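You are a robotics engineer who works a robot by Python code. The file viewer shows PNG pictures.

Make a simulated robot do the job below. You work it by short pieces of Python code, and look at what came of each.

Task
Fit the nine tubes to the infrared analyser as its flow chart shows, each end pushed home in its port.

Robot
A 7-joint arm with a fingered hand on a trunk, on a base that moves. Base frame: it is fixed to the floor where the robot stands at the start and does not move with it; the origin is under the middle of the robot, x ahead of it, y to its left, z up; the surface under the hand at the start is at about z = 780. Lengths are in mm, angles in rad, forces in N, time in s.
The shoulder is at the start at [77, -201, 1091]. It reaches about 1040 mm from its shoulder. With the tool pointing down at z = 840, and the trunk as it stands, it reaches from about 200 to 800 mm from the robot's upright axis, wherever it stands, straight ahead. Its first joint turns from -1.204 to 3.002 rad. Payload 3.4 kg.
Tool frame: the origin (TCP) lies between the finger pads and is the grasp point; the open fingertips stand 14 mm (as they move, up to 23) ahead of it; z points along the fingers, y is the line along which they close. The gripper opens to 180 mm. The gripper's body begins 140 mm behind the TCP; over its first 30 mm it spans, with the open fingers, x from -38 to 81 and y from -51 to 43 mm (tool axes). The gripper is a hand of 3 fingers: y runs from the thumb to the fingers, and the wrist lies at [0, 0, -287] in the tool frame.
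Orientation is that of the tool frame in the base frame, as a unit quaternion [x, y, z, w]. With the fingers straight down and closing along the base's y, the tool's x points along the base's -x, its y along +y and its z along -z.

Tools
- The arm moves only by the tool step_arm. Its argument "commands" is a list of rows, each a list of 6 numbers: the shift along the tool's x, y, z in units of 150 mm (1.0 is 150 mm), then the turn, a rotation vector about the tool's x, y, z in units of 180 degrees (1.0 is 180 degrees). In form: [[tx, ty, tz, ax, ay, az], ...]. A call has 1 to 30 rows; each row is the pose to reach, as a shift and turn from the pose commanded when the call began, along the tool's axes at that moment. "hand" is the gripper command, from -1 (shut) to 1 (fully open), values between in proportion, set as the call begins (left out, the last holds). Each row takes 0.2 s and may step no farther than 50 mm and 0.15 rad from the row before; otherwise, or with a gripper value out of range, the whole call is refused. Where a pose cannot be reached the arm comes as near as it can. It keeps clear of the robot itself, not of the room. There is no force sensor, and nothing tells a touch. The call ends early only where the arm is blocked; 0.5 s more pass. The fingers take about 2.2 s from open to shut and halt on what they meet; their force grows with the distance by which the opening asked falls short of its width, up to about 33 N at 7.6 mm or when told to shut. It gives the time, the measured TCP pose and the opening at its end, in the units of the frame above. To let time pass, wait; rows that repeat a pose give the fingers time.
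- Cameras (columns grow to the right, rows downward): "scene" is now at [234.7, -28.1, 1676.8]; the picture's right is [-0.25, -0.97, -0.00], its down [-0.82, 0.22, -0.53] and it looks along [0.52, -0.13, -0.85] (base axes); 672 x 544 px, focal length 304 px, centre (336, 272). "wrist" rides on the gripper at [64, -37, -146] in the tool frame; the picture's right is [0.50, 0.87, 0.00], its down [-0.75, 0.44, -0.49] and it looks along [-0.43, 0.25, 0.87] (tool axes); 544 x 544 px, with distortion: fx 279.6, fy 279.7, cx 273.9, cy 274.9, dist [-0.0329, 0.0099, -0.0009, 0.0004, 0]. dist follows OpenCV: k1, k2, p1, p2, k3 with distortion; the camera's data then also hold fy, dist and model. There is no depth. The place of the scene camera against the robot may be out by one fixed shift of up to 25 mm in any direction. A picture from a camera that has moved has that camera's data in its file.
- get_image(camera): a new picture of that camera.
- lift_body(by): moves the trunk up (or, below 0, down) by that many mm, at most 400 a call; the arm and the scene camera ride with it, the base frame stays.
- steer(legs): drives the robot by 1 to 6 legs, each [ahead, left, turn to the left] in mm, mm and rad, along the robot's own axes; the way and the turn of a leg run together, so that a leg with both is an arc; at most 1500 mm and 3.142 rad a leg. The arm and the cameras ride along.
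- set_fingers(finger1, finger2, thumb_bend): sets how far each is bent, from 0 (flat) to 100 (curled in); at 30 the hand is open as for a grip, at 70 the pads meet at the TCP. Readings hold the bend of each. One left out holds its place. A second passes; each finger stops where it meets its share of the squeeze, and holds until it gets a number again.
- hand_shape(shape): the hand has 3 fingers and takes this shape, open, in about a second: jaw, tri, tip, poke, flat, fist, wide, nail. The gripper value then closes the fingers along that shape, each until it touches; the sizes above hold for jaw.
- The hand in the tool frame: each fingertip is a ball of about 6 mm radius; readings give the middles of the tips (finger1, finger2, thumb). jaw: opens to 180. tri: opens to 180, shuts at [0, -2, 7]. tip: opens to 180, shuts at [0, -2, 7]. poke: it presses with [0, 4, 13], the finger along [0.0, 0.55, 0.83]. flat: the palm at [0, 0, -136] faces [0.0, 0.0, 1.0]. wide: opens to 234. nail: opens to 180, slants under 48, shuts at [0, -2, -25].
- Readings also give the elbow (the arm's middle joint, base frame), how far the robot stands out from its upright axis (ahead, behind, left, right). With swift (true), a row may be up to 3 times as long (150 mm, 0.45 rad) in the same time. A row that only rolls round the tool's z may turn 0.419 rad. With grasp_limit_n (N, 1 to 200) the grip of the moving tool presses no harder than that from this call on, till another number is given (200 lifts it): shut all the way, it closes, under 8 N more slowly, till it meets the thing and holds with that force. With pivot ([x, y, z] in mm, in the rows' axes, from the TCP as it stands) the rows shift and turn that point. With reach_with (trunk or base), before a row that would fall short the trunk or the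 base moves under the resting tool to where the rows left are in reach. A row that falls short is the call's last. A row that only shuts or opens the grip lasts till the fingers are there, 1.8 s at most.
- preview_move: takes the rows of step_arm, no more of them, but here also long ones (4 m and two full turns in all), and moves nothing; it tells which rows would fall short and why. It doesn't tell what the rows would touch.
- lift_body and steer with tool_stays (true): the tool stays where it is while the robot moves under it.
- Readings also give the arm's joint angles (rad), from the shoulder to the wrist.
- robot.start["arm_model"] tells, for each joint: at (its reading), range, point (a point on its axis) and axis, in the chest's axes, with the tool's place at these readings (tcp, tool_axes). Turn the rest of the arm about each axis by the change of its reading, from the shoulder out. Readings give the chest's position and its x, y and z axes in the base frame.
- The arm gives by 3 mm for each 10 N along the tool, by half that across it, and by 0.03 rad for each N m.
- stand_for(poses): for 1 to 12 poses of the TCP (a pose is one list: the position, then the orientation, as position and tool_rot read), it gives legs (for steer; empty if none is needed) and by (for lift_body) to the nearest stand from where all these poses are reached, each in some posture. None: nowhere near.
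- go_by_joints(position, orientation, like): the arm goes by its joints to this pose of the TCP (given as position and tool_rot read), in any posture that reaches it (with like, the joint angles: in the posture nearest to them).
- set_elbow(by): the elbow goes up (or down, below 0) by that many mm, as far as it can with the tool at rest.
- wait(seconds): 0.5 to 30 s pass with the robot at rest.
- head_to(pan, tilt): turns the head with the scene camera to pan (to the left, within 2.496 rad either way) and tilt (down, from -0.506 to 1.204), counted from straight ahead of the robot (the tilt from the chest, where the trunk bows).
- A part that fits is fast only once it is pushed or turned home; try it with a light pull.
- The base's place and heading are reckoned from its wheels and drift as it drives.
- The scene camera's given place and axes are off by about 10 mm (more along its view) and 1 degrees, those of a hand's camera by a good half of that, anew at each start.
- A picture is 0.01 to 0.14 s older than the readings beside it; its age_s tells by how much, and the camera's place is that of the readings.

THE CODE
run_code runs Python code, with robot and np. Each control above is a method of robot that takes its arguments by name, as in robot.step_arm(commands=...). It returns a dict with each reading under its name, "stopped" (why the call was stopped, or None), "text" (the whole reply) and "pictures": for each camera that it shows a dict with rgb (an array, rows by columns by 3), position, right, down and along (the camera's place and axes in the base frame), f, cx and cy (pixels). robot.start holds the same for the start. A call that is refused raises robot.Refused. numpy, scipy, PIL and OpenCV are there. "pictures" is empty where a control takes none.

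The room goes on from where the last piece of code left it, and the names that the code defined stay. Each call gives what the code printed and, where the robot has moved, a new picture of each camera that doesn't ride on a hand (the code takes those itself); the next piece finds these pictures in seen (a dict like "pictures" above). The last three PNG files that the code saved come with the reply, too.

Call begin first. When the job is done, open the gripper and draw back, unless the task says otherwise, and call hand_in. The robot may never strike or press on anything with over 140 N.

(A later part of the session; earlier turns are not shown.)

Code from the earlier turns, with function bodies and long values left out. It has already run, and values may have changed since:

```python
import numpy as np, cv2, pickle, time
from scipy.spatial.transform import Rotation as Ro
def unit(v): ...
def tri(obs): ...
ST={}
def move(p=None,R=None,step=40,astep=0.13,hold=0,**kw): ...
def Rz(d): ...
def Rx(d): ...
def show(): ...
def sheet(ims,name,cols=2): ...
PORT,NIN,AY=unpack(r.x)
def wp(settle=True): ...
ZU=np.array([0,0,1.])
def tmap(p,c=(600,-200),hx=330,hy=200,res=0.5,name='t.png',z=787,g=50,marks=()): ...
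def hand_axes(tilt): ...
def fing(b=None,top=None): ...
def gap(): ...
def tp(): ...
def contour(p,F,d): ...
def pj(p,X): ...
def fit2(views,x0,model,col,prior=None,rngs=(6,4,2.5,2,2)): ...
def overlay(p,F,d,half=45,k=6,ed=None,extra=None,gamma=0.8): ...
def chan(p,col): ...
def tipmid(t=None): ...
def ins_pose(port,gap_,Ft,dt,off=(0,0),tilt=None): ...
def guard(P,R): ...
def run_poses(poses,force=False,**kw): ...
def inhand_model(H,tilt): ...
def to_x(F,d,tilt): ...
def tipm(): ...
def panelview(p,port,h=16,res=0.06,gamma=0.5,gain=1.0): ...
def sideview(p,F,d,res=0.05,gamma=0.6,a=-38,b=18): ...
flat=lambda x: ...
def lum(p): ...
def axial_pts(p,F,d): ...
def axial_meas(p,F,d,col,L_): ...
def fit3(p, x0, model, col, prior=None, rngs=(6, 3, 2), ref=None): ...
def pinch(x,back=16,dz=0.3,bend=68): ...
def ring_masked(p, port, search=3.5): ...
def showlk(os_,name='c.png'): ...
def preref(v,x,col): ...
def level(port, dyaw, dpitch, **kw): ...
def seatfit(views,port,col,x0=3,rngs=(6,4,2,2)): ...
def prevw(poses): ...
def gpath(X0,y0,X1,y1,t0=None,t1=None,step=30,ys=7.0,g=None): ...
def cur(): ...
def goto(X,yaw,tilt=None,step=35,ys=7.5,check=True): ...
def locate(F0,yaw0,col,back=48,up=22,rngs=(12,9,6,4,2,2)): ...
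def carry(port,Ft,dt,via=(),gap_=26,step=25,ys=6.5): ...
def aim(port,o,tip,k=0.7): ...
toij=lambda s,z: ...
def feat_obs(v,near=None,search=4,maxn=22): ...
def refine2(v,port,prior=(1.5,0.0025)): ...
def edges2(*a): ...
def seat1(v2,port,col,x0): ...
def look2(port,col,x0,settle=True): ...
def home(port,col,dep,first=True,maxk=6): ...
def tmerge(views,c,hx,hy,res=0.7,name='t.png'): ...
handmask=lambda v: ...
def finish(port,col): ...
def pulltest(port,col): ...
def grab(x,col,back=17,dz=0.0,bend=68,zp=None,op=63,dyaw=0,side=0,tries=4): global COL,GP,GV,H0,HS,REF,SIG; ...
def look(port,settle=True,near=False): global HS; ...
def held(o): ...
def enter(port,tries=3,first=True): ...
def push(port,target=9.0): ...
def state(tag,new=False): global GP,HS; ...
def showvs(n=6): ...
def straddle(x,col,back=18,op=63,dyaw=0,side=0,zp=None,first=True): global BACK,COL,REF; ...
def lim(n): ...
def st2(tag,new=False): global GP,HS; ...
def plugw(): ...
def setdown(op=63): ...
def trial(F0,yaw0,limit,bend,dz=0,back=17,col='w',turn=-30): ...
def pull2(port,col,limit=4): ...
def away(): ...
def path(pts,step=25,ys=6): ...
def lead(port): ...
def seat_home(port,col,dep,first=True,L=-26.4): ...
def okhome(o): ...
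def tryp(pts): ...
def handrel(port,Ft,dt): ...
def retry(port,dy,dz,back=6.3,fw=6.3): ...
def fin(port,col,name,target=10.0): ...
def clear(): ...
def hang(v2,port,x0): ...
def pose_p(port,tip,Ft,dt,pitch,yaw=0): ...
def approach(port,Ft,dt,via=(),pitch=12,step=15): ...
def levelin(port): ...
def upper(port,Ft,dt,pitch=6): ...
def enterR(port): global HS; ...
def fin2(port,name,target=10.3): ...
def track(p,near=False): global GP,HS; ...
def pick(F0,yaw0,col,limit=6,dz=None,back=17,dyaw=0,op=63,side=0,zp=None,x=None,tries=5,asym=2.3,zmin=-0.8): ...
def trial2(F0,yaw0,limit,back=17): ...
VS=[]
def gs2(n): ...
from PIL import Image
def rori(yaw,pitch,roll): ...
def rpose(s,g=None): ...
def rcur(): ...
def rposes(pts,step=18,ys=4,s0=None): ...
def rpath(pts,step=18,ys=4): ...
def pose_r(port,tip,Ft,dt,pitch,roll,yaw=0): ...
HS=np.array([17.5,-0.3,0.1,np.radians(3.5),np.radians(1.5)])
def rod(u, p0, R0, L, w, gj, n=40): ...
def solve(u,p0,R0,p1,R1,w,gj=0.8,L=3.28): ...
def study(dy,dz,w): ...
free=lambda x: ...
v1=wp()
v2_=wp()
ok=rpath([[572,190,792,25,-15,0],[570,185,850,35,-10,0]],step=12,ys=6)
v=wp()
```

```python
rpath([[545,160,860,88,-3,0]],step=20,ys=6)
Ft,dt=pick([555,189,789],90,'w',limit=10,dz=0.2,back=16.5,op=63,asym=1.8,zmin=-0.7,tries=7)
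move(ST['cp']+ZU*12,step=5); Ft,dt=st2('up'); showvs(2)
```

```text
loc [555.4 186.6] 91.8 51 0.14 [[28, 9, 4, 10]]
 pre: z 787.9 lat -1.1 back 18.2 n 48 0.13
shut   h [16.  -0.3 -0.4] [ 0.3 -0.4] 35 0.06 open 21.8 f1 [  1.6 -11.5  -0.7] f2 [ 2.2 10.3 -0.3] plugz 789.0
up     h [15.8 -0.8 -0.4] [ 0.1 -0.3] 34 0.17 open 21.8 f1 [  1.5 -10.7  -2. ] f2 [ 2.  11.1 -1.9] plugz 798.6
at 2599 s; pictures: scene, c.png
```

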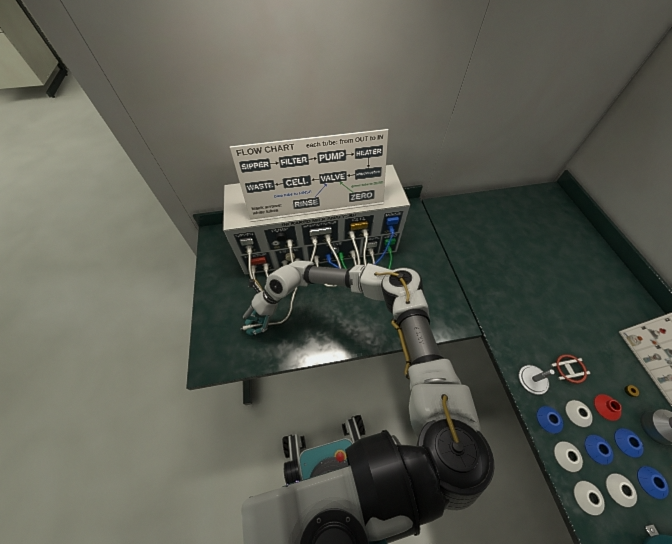

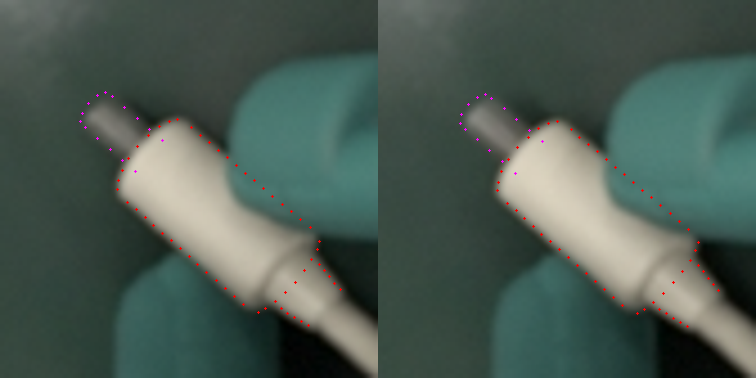

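```python
n0=len(VS)
for ss in [[[555,160,850,80,2,0],[590,125,930,42,4,-3]],[[640,72,963,15,8,-8],[680,36,962,2,9,-12]],[[712,18,954,-3,8,-14]]]:
    ok=rpath(ss,step=18,ys=5); Ft,dt=st2('w'); print(ok,np.round(ST['r']['joint angles'],2))
    if not(ok and gap()>19.5 and HS[2]>-2.5 and abs(np.degrees(HS[4]))<8): break
showvs(len(VS)-n0)
Image.fromarray(VS[-1][0]['rgb']).resize((1088,1088),Image.LANCZOS).save('w.png')
```

```text
w      h [16.2 -0.5 -1.7] [2.6 4.7] 30 0.07 open 21.8 f1 [  1.5 -10.7  -2. ] f2 [ 2.  11.1 -1.9] plugz 926.6
True [ 1.71  0.37 -1.89  1.75 -2.1   0.81  0.92]
w      h [16.2 -0.4 -2.1] [0.2 7.8] 31 0.18 open 21.8 f1 [  1.5 -10.7  -2. ] f2 [ 2.  11.1 -1.9] plugz 958.9
True [ 1.69  0.19 -1.84  1.54 -2.28  1.38  1.44]
w      h [16.9 -0.3 -4. ] [-2.   9.8] 29 0.24 open 21.2 f1 [  0.9 -10.1  -1.6] f2 [ 2.  11.1 -1.9] plugz 948.2
True [ 1.66  0.15 -1.84  1.38 -2.26  1.38  1.38]
at 2608 s; pictures: scene, c.png, w.png
```

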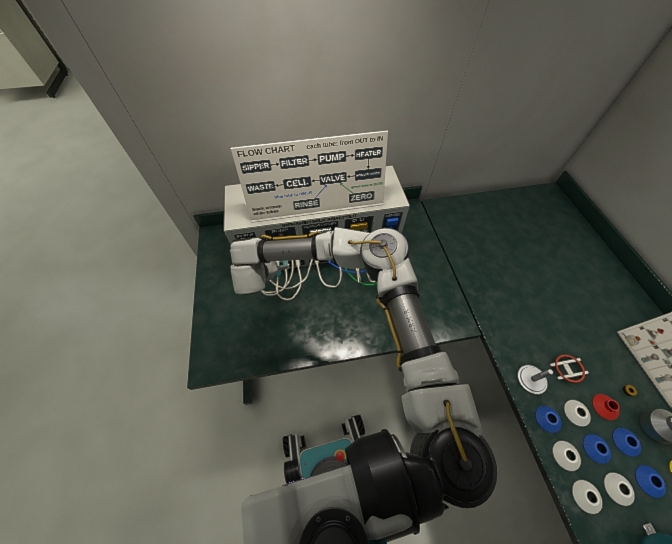

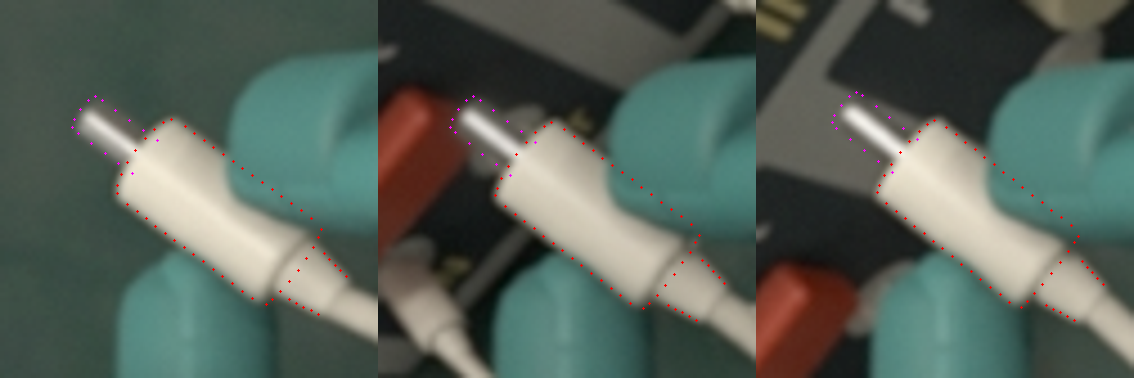

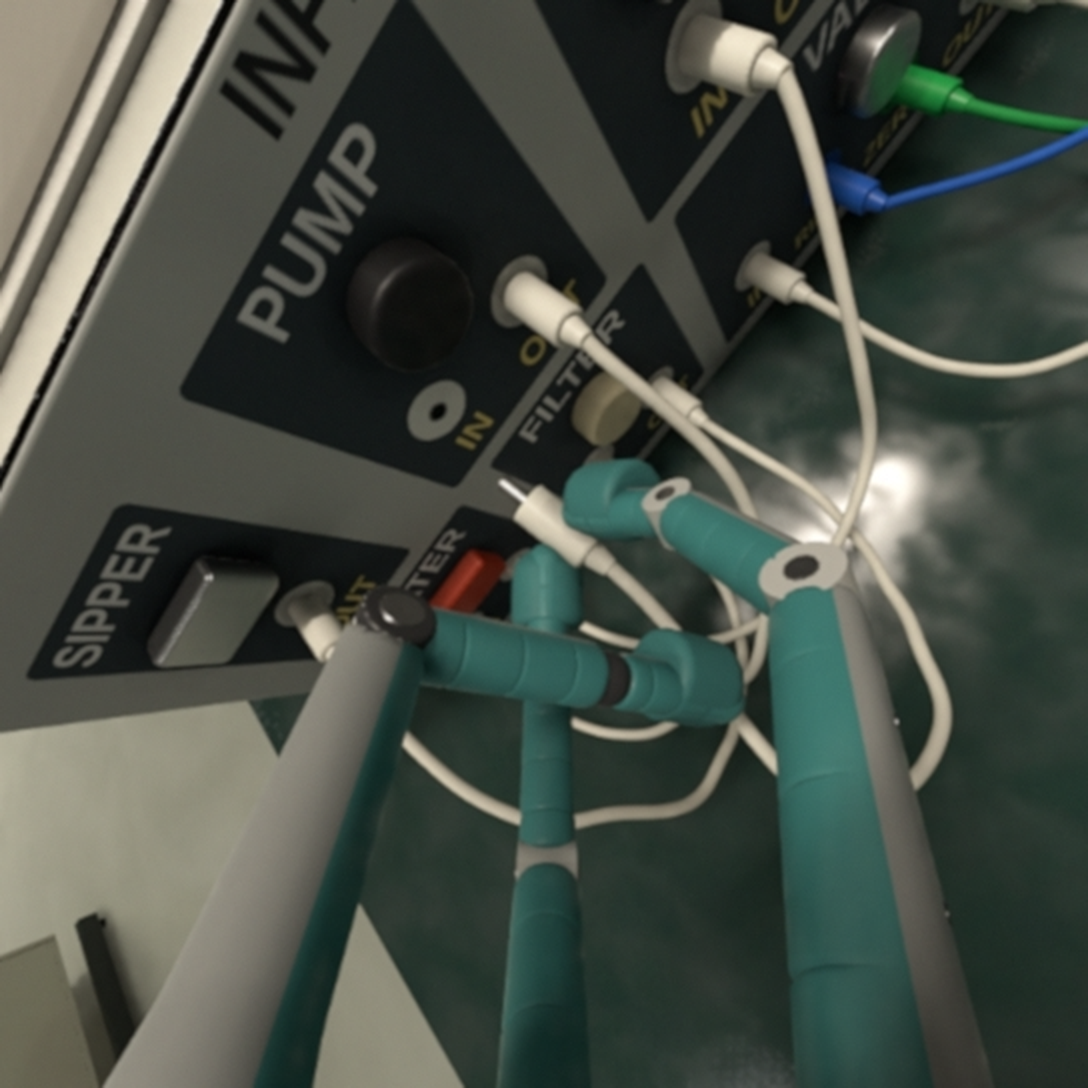

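```python
ps=rposes([[675,38,958,3,12,-8],[630,80,945,20,8,-3],[580,130,900,52,2,0],[545,165,830,90,-6,0],[540,180,800,98,-9,0]],step=20,ys=5)
ok=run_poses(ps); print(ok,gap()); v=wp(False); fing(63); move(ST['cp']+ZU*20,step=10); path([[545,150,820,98,35]],step=15,ys=5)
v=wp(); tmap(v,(570,150),120,90,0.3)
```

```text
True 9.605206921248495
at 2618 s; pictures: scene, t.png
```

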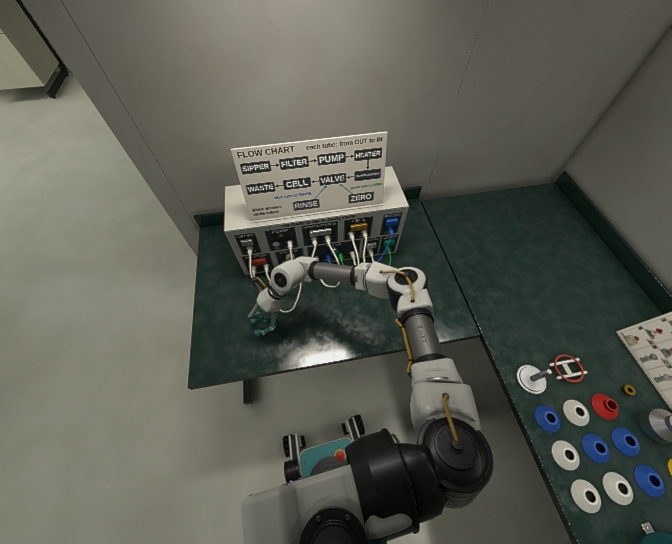

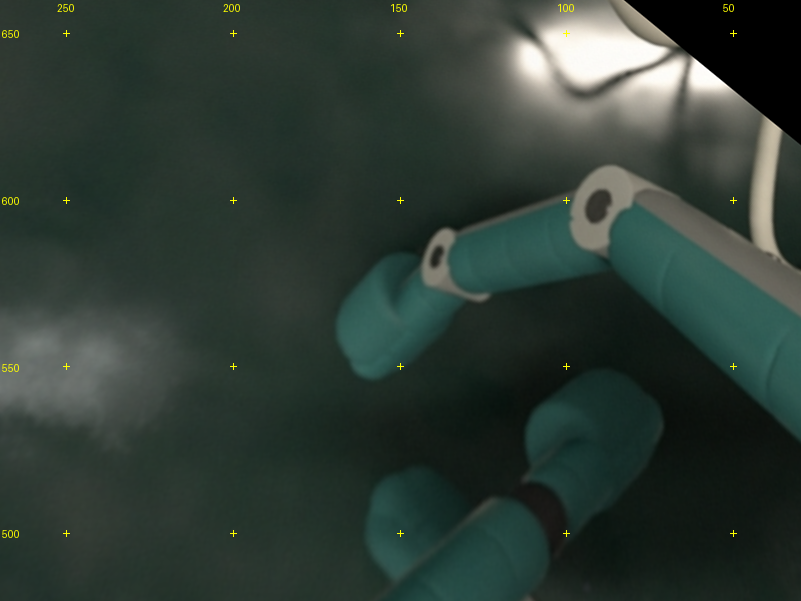

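```python
ok=rpath([[560,150,900,60,-6,0],[600,110,985,5,-8,0]],step=25,ys=6); print(ok)
va=wp()
ok=rpath([[604,25,900,50,-3,0]],step=25,ys=6); print(ok,np.round(ST['r']['joint angles'],2))
vb=wp(); sheet([Image.fromarray(p_['rgb']).resize((980,980),Image.LANCZOS) for p_ in (va,vb)],'w.png',2)
```

```text
True
True [ 1.67  0.54 -2.04  1.61 -1.67  0.6   0.27]
at 2626 s; pictures: scene, w.png
```

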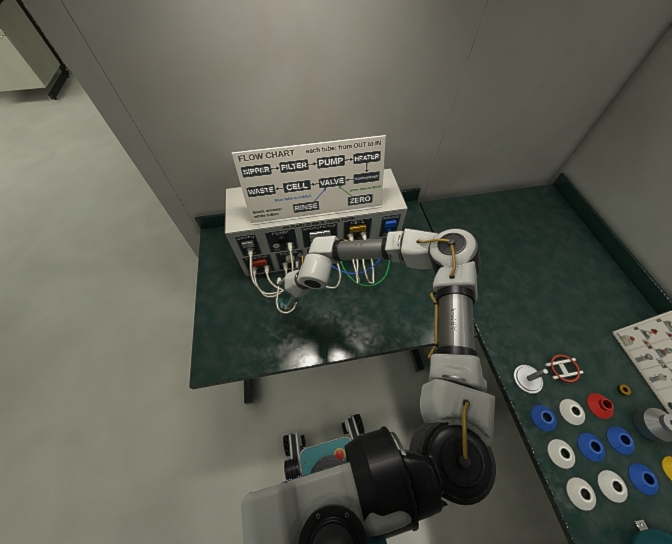

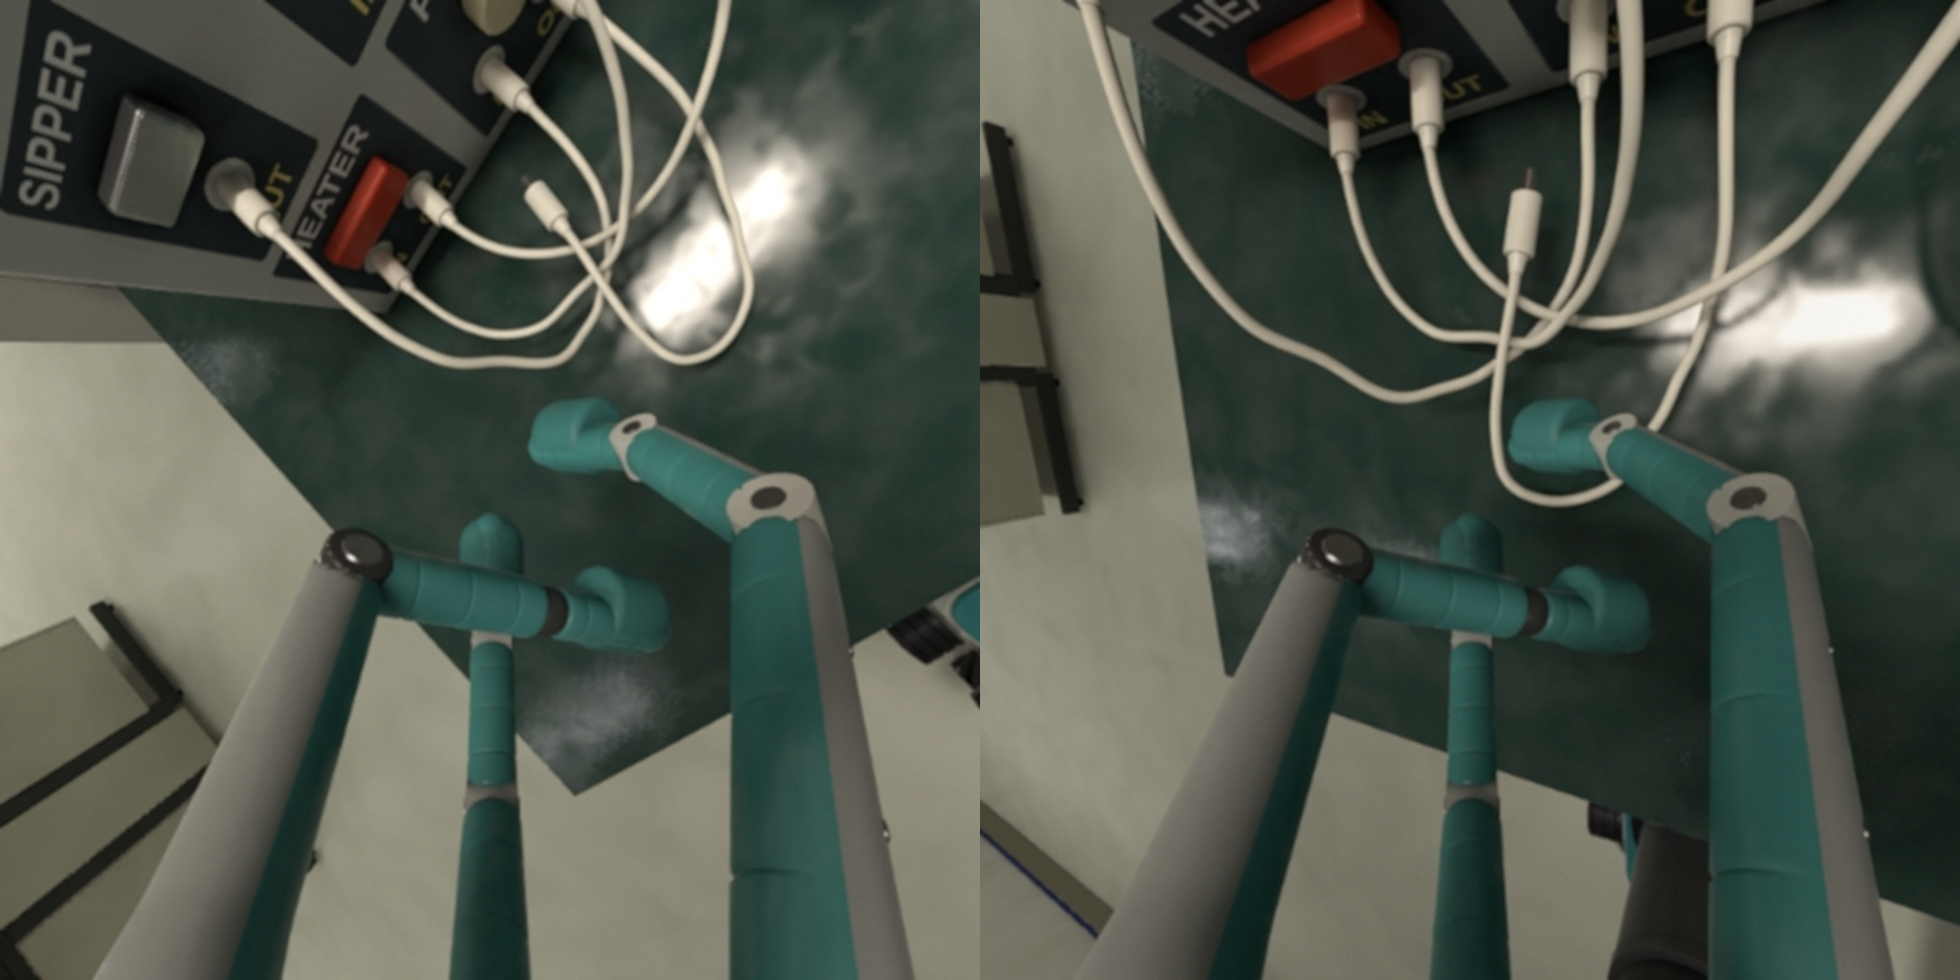

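```python
k=544/980
A_=lambda u,v_:np.array([u,v_])*k-0.5
Ff=tri([(va,A_(535,190)),(vb,A_(1525-980,196))]); Fr=tri([(va,A_(556,219)),(vb,A_(1519-980,250))]); print(Ff,Fr)
d=unit(Ff[0]-Fr[0]); x0=np.r_[Fr[0]+26*d,np.arctan2(d[1],d[0]),np.arcsin(d[2])]
xx,info=fit2([va,vb],x0,free,'w',rngs=(4,3,2,2)); print(xx[:3].round(1),np.degrees(xx[3:]).round(1),info['n'],info['med'])
sheet([overlay(p_,*free(xx),half=35,k=7) for p_ in (va,vb)],'c.png',2)
def trace(pa,pb,thr=1.2):
    pa=np.array([A_(*p_) for p_ in pa]); t=np.linspace(0,len(pa)-1,300); PA=np.c_[np.interp(t,range(len(pa)),pa[:,0]),np.interp(t,range(len(pa)),pa[:,1])]; out=[]
    for p_ in pb:
        uv=A_(p_[0]-980,p_[1]); rs=[tri([(va,a_),(vb,uv)]) for a_ in PA]; e_=np.array([r_[1][0] for r_ in rs])
        ks=[k_ for k_ in range(1,299) if e_[k_]<=e_[k_-1] and e_[k_]<=e_[k_+1] and e_[k_]<thr and 783<rs[k_][0][2]<1000]
        out.append([rs[k_][0].round(0).tolist() for k_ in ks])
    return out
print('W3',trace([(565,230),(600,280),(630,322),(660,352),(690,361),(720,350),(742,318),(748,280),(740,235),(720,170),(700,120),(660,70),(615,25)],[(1513,290),(1503,350),(1496,410),(1500,470),(1530,497),(1570,500),(1610,488),(1662,420),(1697,340),(1720,260),(1726,160)]))
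print('HEAT_O',trace([(450,222),(480,241),(520,253),(560,253),(600,240),(640,212),(680,160),(705,100),(722,30)],[(1435,190),(1455,245),(1490,283),(1540,311),(1600,323),(1670,313),(1750,270)]))
print('HEAT_I',trace([(408,290),(440,315),(490,333),(530,330),(570,303),(610,262),(626,210),(626,130),(615,60),(595,5)],[(1352,210),(1385,285),(1430,333),(1480,340),(1540,337),(1590,285),(1620,210),(1632,100)]))
print('W4a',trace([(525,108),(560,140),(590,182),(606,230),(604,290),(585,335),(560,362),(500,362),(450,358),(400,335),(340,290),(280,235)],[(1587,150),(1583,230),(1565,295),(1520,352),(1470,382),(1400,398),(1330,362),(1250,325),(1180,240)]))
```

```text
(array([721.306,  31.293, 825.229]), [0.020141682665608243, 0.020141682665349298]) (array([700.041,  36.462, 825.263]), [0.3998395890890222, 0.3998395890889211])
[722.7  32.  821. ] [-11.3  -9.6] 102 0.14402313241973563
W3 [[[683.0, 40.0, 827.0], [653.0, -13.0, 958.0]], [[656.0, 47.0, 828.0], [642.0, -11.0, 960.0]], [[629.0, 54.0, 829.0], [630.0, -8.0, 960.0]], [[599.0, 56.0, 827.0], [617.0, -3.0, 951.0]], [[583.0, 45.0, 817.0], [605.0, 1.0, 924.0]], [[580.0, 26.0, 810.0], [594.0, 5.0, 876.0]], [], [[616.0, -18.0, 794.0]], [[650.0, -36.0, 809.0]], [[679.0, -46.0, 818.0]], [[711.0, -49.0, 830.0]]]
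HEAT_O [[[733.0, 72.0, 833.0]], [[706.0, 63.0, 835.0]], [[688.0, 51.0, 828.0]], [[672.0, 31.0, 820.0]], [[662.0, 2.0, 823.0]], [[658.0, -29.0, 847.0], [649.0, -37.0, 917.0]], [[679.0, -57.0, 788.0], [675.0, -56.0, 809.0]]]
HEAT_I [[[739.0, 125.0, 829.0]], [[701.0, 115.0, 822.0], [652.0, -3.0, 985.0]], [[671.0, 87.0, 828.0], [647.0, 3.0, 965.0]], [[664.0, 62.0, 822.0], [649.0, 8.0, 932.0]], [[663.0, 36.0, 809.0]], [[674.0, 0.0, 845.0]], [[687.0, -20.0, 880.0]], []]
W4a [[[732.0, 3.0, 825.0]], [[704.0, 9.0, 816.0]], [[680.0, 23.0, 804.0]], [[658.0, 52.0, 797.0]], [[642.0, 49.0, 863.0]], [[636.0, 33.0, 936.0], [639.0, 89.0, 858.0]], [[644.0, 22.0, 973.0], [657.0, 105.0, 883.0]], [[649.0, 21.0, 992.0], [671.0, 113.0, 916.0]], [[698.0, 114.0, 938.0]]]
at 2626 s; pictures: c.png
```

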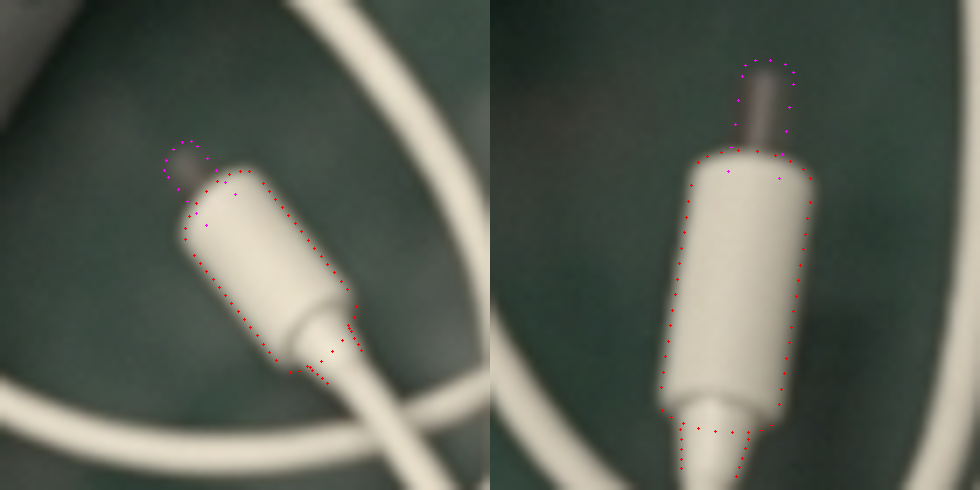

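```python
K0=np.zeros((20,3))
def rod(u,p0,R0,L,w,gj,n=20):
    F,M=u[:3].copy(),u[3:].copy(); p=p0.copy(); R=R0.copy(); h=L/n; P=[p.copy()]
    for i in range(n):
        t=R[:,0]; Mm=M-np.cross(t,F)*h/2; k=Mm+(1/gj-1)*(Mm@t)*t+R@K0[i]
        Rm=Ro.from_rotvec(k*h/2).as_matrix()@R; tm=Rm[:,0]; Fm=F+np.array([0,0,w])*h/2
        k=Mm+(1/gj-1)*(Mm@tm)*tm+Rm@K0[i]
        R=Ro.from_rotvec(k*h).as_matrix()@R; p=p+tm*h; M=M-np.cross(tm,Fm)*h; F=F+np.array([0,0,w])*h; P.append(p.copy())
    return p,R,F,M,np.array(P)
def study2(sets,w=1.2,dy=65,dz=125):
    K0[:]=0; Kf=np.zeros((20,3))
    for i0,i1,ay,az in sets: Kf[i0:i1]+=np.radians([0,ay,az])/((i1-i0)*0.164)
    p0=np.zeros(3); R0=Rz(180); u=np.array([0,0,0,0,0,-np.pi/3.28]); pA=np.array([0,2.088,0]); pB=np.array([0,dy,dz])/100
    for a in np.linspace(0,1,7)[1:]: u,c=solve(u,p0,R0,pA+(pB-pA)*a,np.eye(3),w*a)
    for a in (0.33,0.66,1): K0[:]=Kf*a; u,c=solve(u,p0,R0,pB,np.eye(3),w)
    out={}
    for rs in ([0,20,40],[-20,-40]):
        uu=u.copy()
        for r in rs:
            R1=Rx(r); uu,c=solve(uu,p0,R0,pB,R1,w); p,R,F,M,P=rod(uu,p0,R0,3.28,w,0.8,20)
            Mh=-(M-np.cross(np.array([0.17,0,0]),F))@R1; out[r]='%d: p%.2f y%.2f t%.2f'%(r,-Mh[1],Mh[2],Mh[0])
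    print(sets,' | '.join(out[r] for r in sorted(out)))
study2([]); study2([(11,14,0,-60)]); study2([(11,14,0,60)]); study2([(19,20,0,-40)]); study2([(19,20,0,-80)]); study2([(19,20,0,40)]); study2([(16,18,0,-50)]); study2([(19,20,30,0)])
study2([(2,5,0,-50)]); study2([(2,5,0,50)]); study2([(6,9,0,-50)]); study2([(6,9,0,50)])
```

```text
[] -40: p0.68 y-1.61 t0.65 | -20: p1.13 y-1.23 t0.57 | 0: p1.41 y-0.74 t0.49 | 20: p1.50 y-0.20 t0.41 | 40: p1.40 y0.31 t0.33
[(11, 14, 0, -60)] -40: p0.77 y-1.76 t0.80 | -20: p1.22 y-1.33 t0.66 | 0: p1.48 y-0.80 t0.52 | 20: p1.55 y-0.24 t0.38 | 40: p1.43 y0.29 t0.23
[(11, 14, 0, 60)] -40: p0.49 y-1.35 t-0.03 | -20: p0.90 y-1.03 t-0.10 | 0: p1.17 y-0.62 t-0.09 | 20: p1.34 y-0.17 t0.18 | 40: p1.26 y0.14 t-0.06
[(19, 20, 0, -40)] -40: p0.12 y-1.88 t1.11 | -20: p0.34 y-1.70 t1.07 | 0: p0.56 y-1.52 t1.01 | 20: p0.79 y-1.30 t0.96 | 40: p1.00 y-0.97 t0.88
[(19, 20, 0, -80)] -40: p-0.79 y-1.78 t1.24 | -20: p-0.70 y-1.88 t1.04 | 0: p-0.54 y-2.10 t0.96 | 20: p-0.16 y-2.31 t1.16 | 40: p0.45 y-2.04 t1.52
[(19, 20, 0, 40)] -40: p0.89 y-1.06 t0.10 | -20: p1.40 y-0.58 t-0.20 | 0: p1.71 y0.08 t-0.41 | 20: p1.76 y0.82 t-0.51 | 40: p1.55 y1.53 t-0.45
[(16, 18, 0, -50)] -40: p0.06 y-1.86 t1.07 | -20: p0.43 y-1.64 t0.96 | 0: p0.73 y-1.36 t0.85 | 20: p0.95 y-1.02 t0.72 | 40: p1.06 y-0.63 t0.58
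[(19, 20, 30, 0)] -40: p-0.18 y-1.46 t1.14 | -20: p0.37 y-1.25 t0.93 | 0: p0.79 y-0.85 t0.68 | 20: p1.01 y-0.32 t0.40 | 40: p1.00 y0.25 t0.12
[(2, 5, 0, -50)] -40: p0.60 y-1.78 t0.63 | -20: p1.12 y-1.44 t0.54 | 0: p1.49 y-0.97 t0.44 | 20: p1.67 y-0.41 t0.35 | 40: p1.66 y0.17 t0.26
[(2, 5, 0, 50)] -40: p0.73 y-1.23 t0.71 | -20: p1.03 y-0.79 t0.66 | 0: p1.14 y-0.31 t0.61 | 20: p1.08 y0.14 t0.55 | 40: p0.86 y0.51 t0.49
[(6, 9, 0, -50)] -40: p1.31 y-1.64 t0.61 | -20: p1.73 y-1.07 t0.50 | 0: p1.93 y-0.41 t0.38 | 20: p1.90 y0.25 t0.27 | 40: p1.64 y0.85 t0.15
[(6, 9, 0, 50)] -40: p0.31 y-1.24 t1.20 | -20: p0.80 y-0.92 t1.18 | 0: p1.09 y-0.49 t1.11 | 20: p1.18 y0.01 t1.03 | 40: p1.06 y0.48 t0.94
at 2626 s; pictures: none, as the robot has not moved
```

```python
ok=rpath([[600,55,880,5,-12,0],[611,55,845,-3,-15,0]],step=15,ys=6); v1=wp()
ok=rpath([[611,55,814,-3,-15,0]],step=8); lim(5); fing(71); print(gap())
ok=rpath([[603,55,858,2,-12,0]],step=8,ys=4); v2_=wp(); print(gap())
sheet([Image.fromarray(p_['rgb']).resize((900,900),Image.LANCZOS) for p_ in (v1,v2_)],'w.png',2)
```

```text
12.388300932734886
9.802040603874278
at 2634 s; pictures: scene, w.png
```

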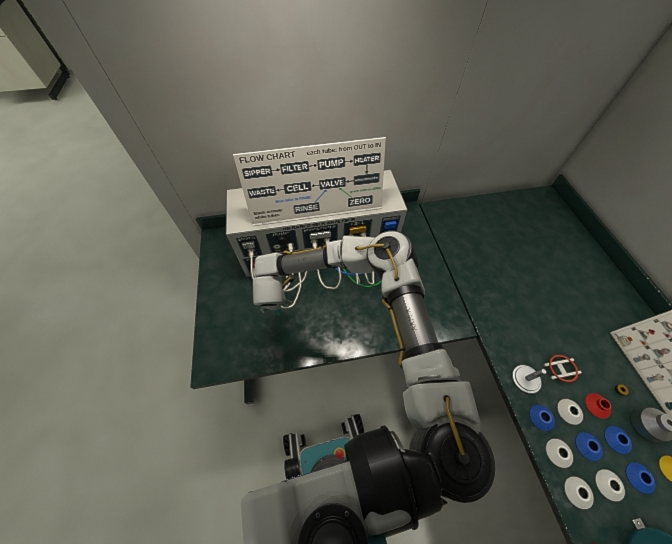

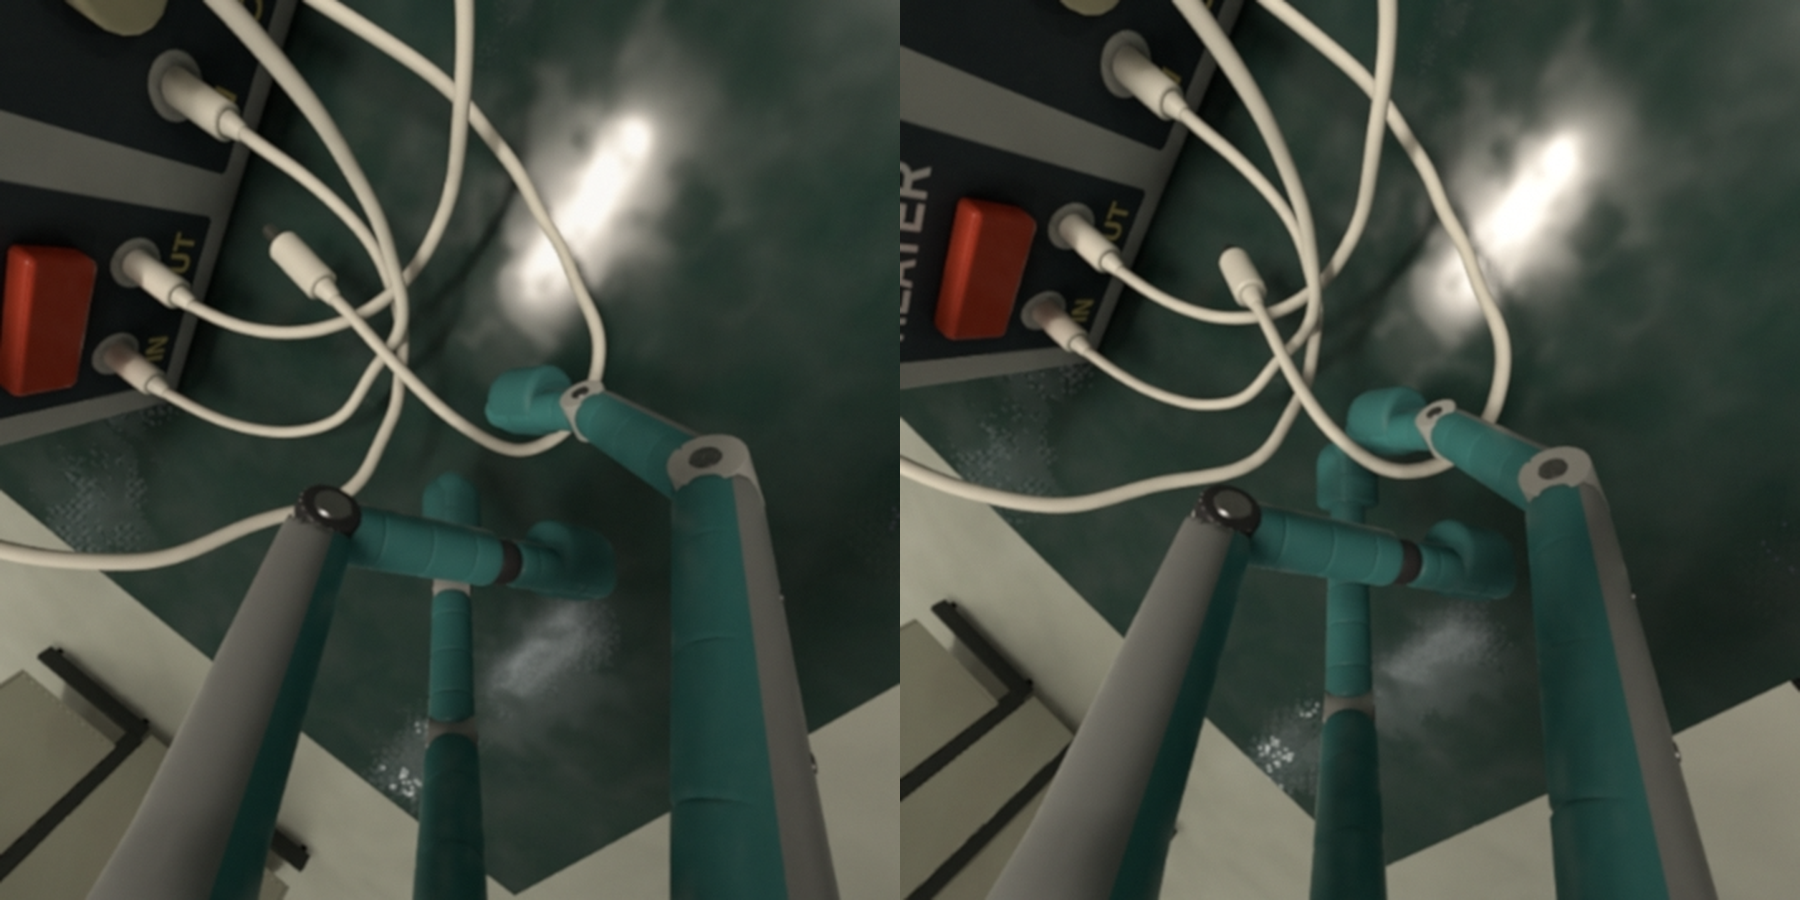

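```python
ims=[]
for s in [[570,55,885,15,-10,0],[542,40,888,45,-8,0],[525,10,878,80,-6,0]]:
    ok=rpath([s],step=9,ys=4); p_=wp(); ims.append(Image.fromarray(p_['rgb']).resize((660,660),Image.LANCZOS)); print(ok,round(gap(),1),np.round(ST['r']['joint angles'],2))
    if gap()>15 or not ok: break
sheet(ims,'w.png',len(ims))
```

```text
True 9.8 [ 1.68  0.29 -2.02  1.64 -1.96  0.98  1.28]
True 11.1 [ 1.7   0.47 -2.06  1.75 -1.86  0.72  0.65]
True 11.1 [ 1.55  0.65 -2.02  1.62 -1.31  0.66 -0.61]
at 2642 s; pictures: scene, w.png
```

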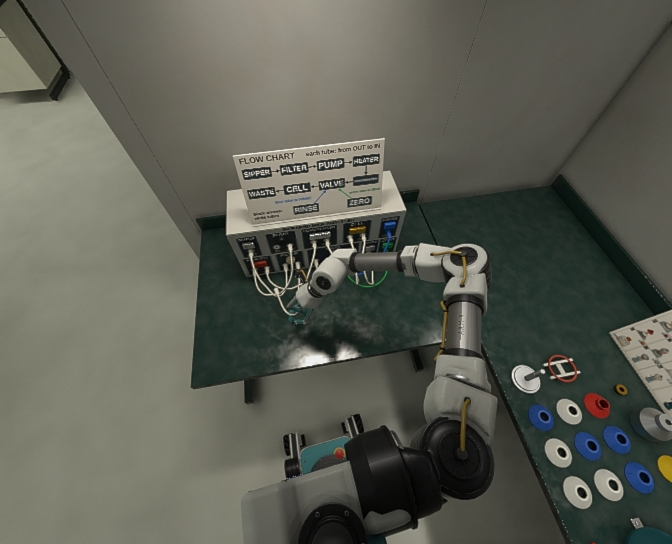

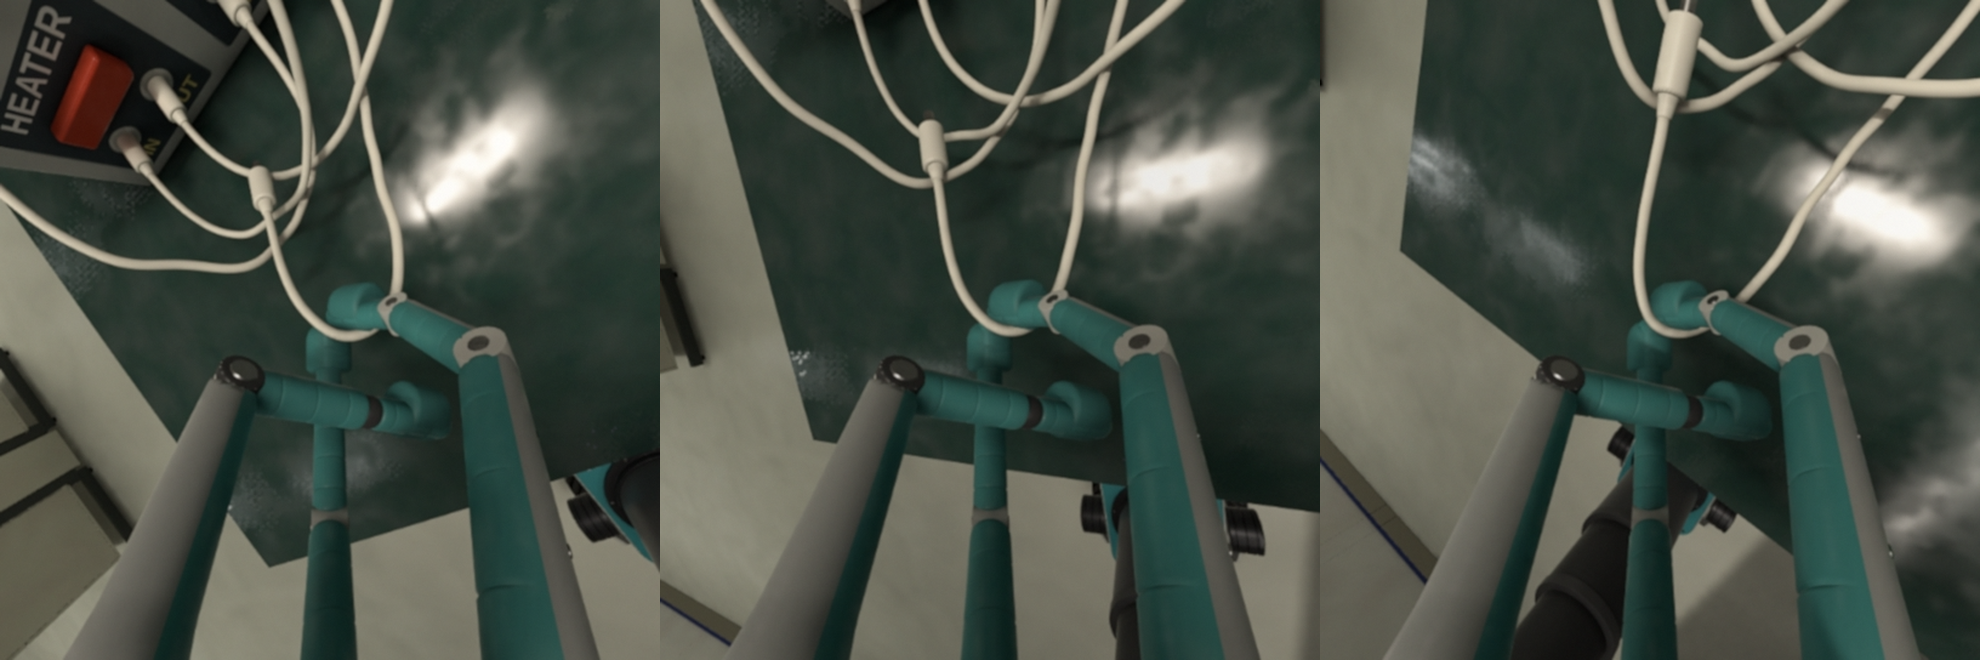

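```python
ims=[]
for s in [[518,-28,862,108,-5,0],[530,15,850,115,-3,0]]:
    ok=rpath([s],step=9,ys=4); p_=wp(); ims.append(Image.fromarray(p_['rgb']).resize((660,660),Image.LANCZOS)); print(ok,round(gap(),1),np.round(ST['r']['joint angles'],2))
    if gap()>15 or not ok: break
sheet(ims,'w.png',len(ims))
```

```text
True 10.8 [ 1.4   0.66 -1.88  1.42 -1.09  0.96 -1.38]
True 9.0 [ 1.35  0.52 -1.84  1.24 -1.03  1.04 -1.53]
at 2648 s; pictures: scene, w.png
```

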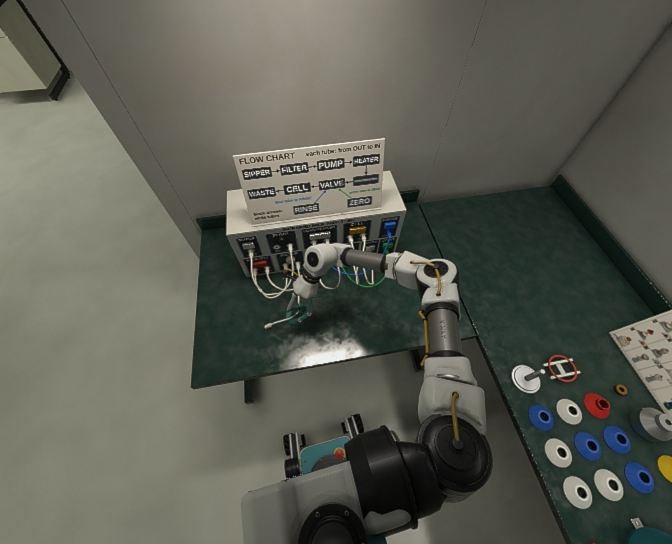

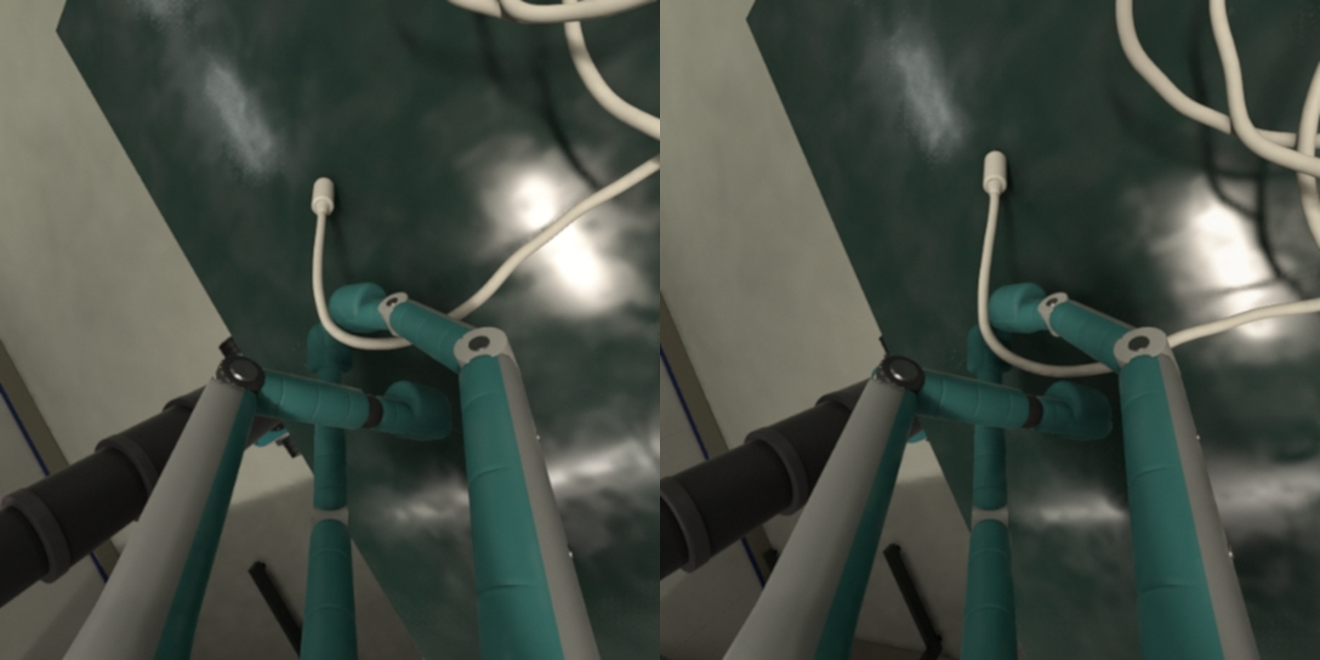

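```python
ok=rpath([[522,15,820,112,-3,0],[520,15,797,110,-3,0]],step=10,ys=4); fing(60)
ok=rpath([[520,15,860,110,-3,0],[500,60,880,100,-3,0]],step=14); v=wp(); tmap(v,(560,70),150,110,0.35); show()
```

```text
p [500.4  62.2 889.5] z [-0.09   0.525 -0.847] w 49.9 bend [60.0, 60.0, 100.0] tips [[24.4, 14.8, 7.1], [-24.4, 15.0, 7.2], [-0.2, 53.2, -38.1]] q [1.452, 0.562, -1.92, 1.517, -1.14, 0.792, -1.056] elbow [360.0, -380.6, 1251.8] t 2654.0
at 2654 s; pictures: scene, t.png
```

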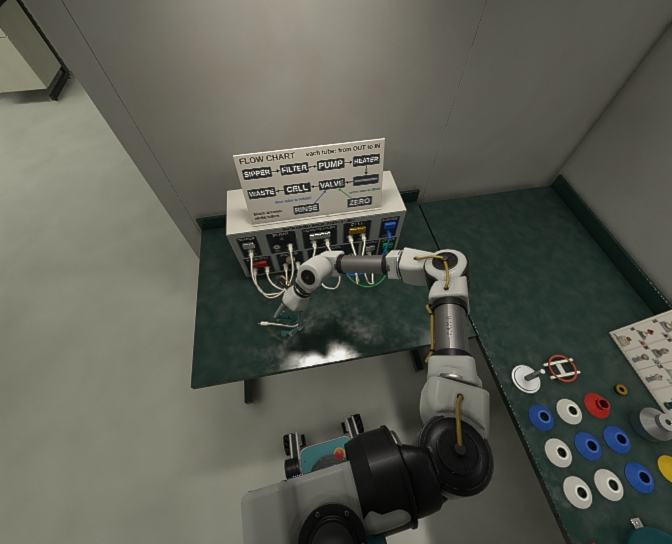

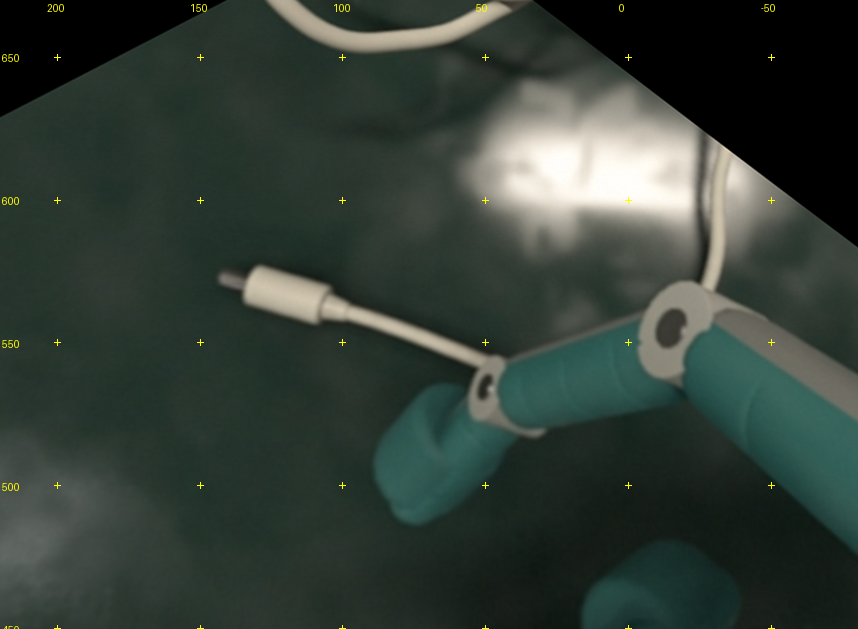

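```python
Ft,dt=pick([570,131,789],75,'w',limit=6,dz=0.2,back=16,op=63,asym=3,zmin=-1.2,tries=5)
move(ST['cp']+ZU*12,step=5); Ft,dt=st2('up'); n0=len(VS)
AN=PORT['FILT_O']-NIN*34
for s in [[520,130,803,105,0,0],[470,105,803,130,0,0],[442,70,805,143,0,0]]:
    ok=rpath([s],step=10,ys=4); Ft,dt=st2('w'); g,Fh,dh,_=VS[-1]; root=g['tp']+g['tR']@(Fh-34*dh); print(ok,np.linalg.norm(root-AN).round(1),(g['tp']-ST['cp']).round(1))
    if not(ok and gap()>19): break
v=VS[-1][0]; tmap(v,(560,20),170,160,0.4); showvs(len(VS)-n0)
```

```text
loc [570.2 130.9] 73.6 51 0.12 [[28, 9, 4, 10]]
 pre: z 787.9 lat -0.3 back 16.3 n 45 0.13
shut   h [15.3 -0.6 -1.1] [-0.6 -0.7] 32 0.07 open 22.7 f1 [  1.8 -11.4  -1.4] f2 [ 2.4 11.3 -0.4] plugz 787.5
up     h [15.5 -0.5 -0.3] [-1.8  1. ] 32 0.09 open 23.5 f1 [  0.6 -12.1  -1.6] f2 [ 2.4 11.3 -0.4] plugz 798.9
w      h [15.5 -0.7 -0.1] [-2.8  1.8] 36 0.06 open 23.5 f1 [  0.6 -12.1  -1.6] f2 [ 2.4 11.3 -0.4] plugz 801.5
True 275.3 [ 0.4  0.9 -0.4]
w      h [15.4 -0.6 -0.4] [-2.8  1. ] 36 0.18 open 23.5 f1 [  0.6 -12.1  -1.6] f2 [ 2.4 11.3 -0.4] plugz 801.1
True 299.9 [ 0.5  0.7 -0.5]
w      h [15.4 -0.7 -0.3] [-3.5  2. ] 34 0.17 open 23.5 f1 [  0.6 -12.1  -1.6] f2 [ 2.4 11.3 -0.4] plugz 803.5
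True 309.5 [-0.2  0.2 -0.1]
at 2673 s; pictures: scene, t.png, c.png
```

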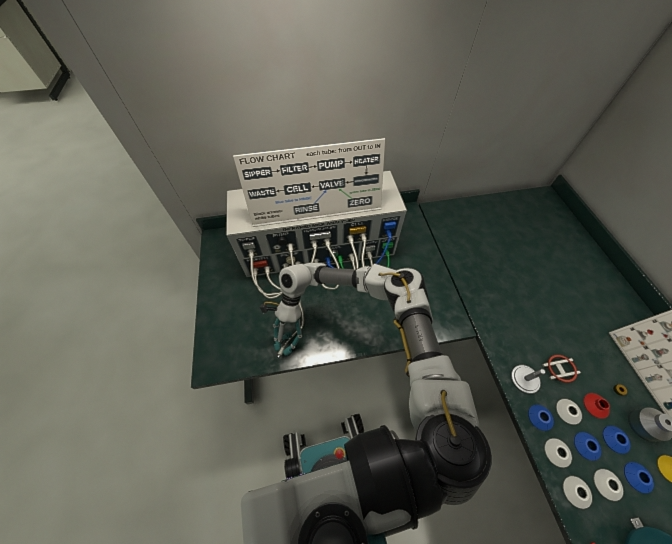

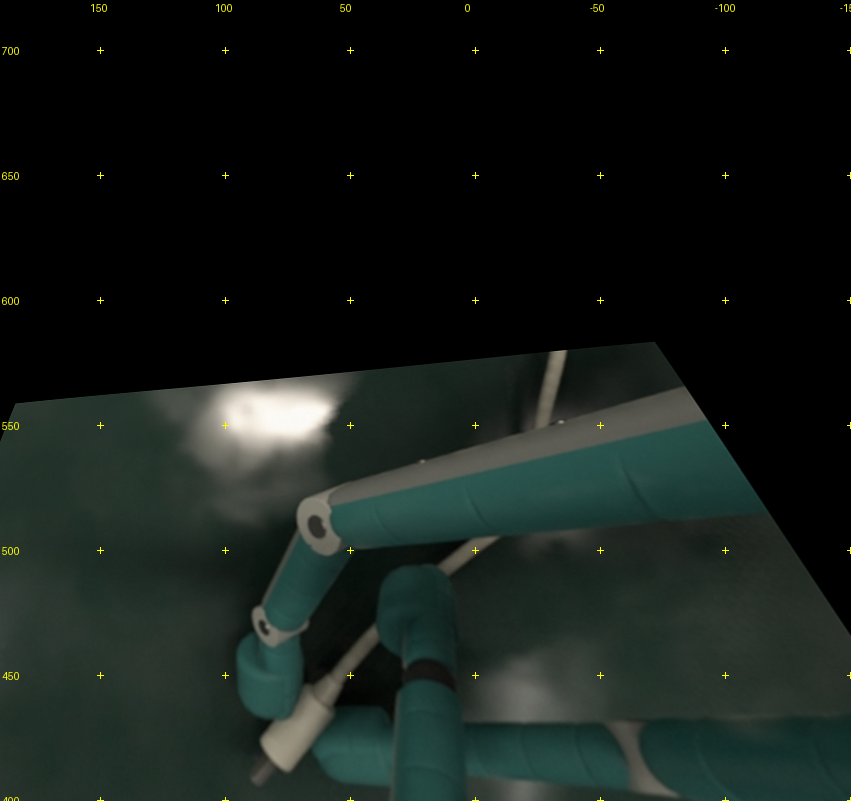

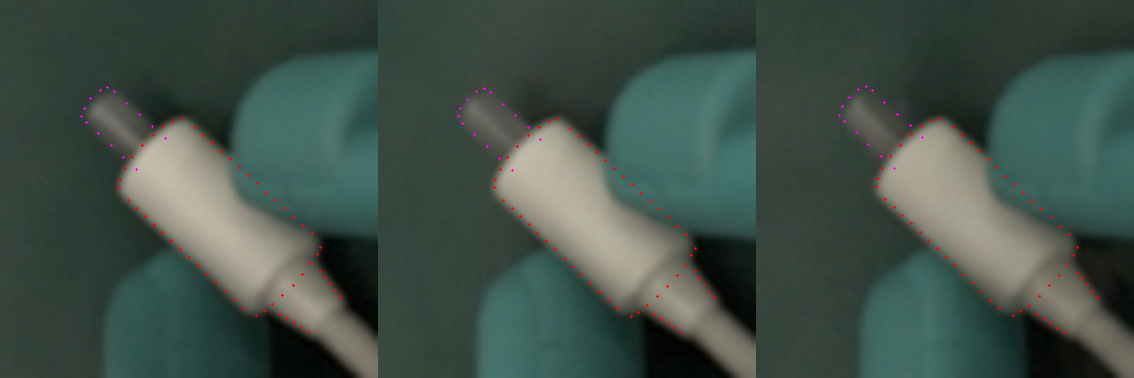

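```python
n0=len(VS); h0=HS[0]; ims=[]
for k in range(6):
    s=rcur(); dr=unit((s[:3]-AN)*[1,1,0]); s[:3]+=dr*4; s[2]+=1.5; s[3]=min(147,s[3]+2)
    ok=rpath([s],step=2,ys=4); Ft,dt=st2('w'); g,Fh,dh,_=VS[-1]; root=g['tp']+g['tR']@(Fh-34*dh); gv=(g['tp']-ST['cp'])@dr; print(ok,np.linalg.norm(root-AN).round(1),gv.round(2))
    if not(ok and gap()>19) or gv<-0.6 or HS[0]<h0-0.7: break
v=VS[-1][0]; tmap(v,(500,20),120,120,0.3); showvs(min(4,len(VS)-n0))
```

```text
w      h [15.4 -0.6 -0.4] [-3.5  1.9] 34 0.12 open 23.5 f1 [  0.6 -12.1  -1.6] f2 [ 2.4 11.3 -0.4] plugz 804.3
True 312.6 -0.46
w      h [15.3 -0.7 -0.4] [-3.4  2.1] 34 0.09 open 23.5 f1 [  0.6 -12.1  -1.6] f2 [ 2.4 11.3 -0.4] plugz 806.0
True 316.6 -0.03
w      h [15.3 -0.6 -0.5] [-2.9  1.4] 35 0.11 open 23.5 f1 [  0.6 -12.1  -1.6] f2 [ 2.4 11.3 -0.4] plugz 808.8
True 319.8 -0.62
at 2677 s; pictures: scene, t.png, c.png
```

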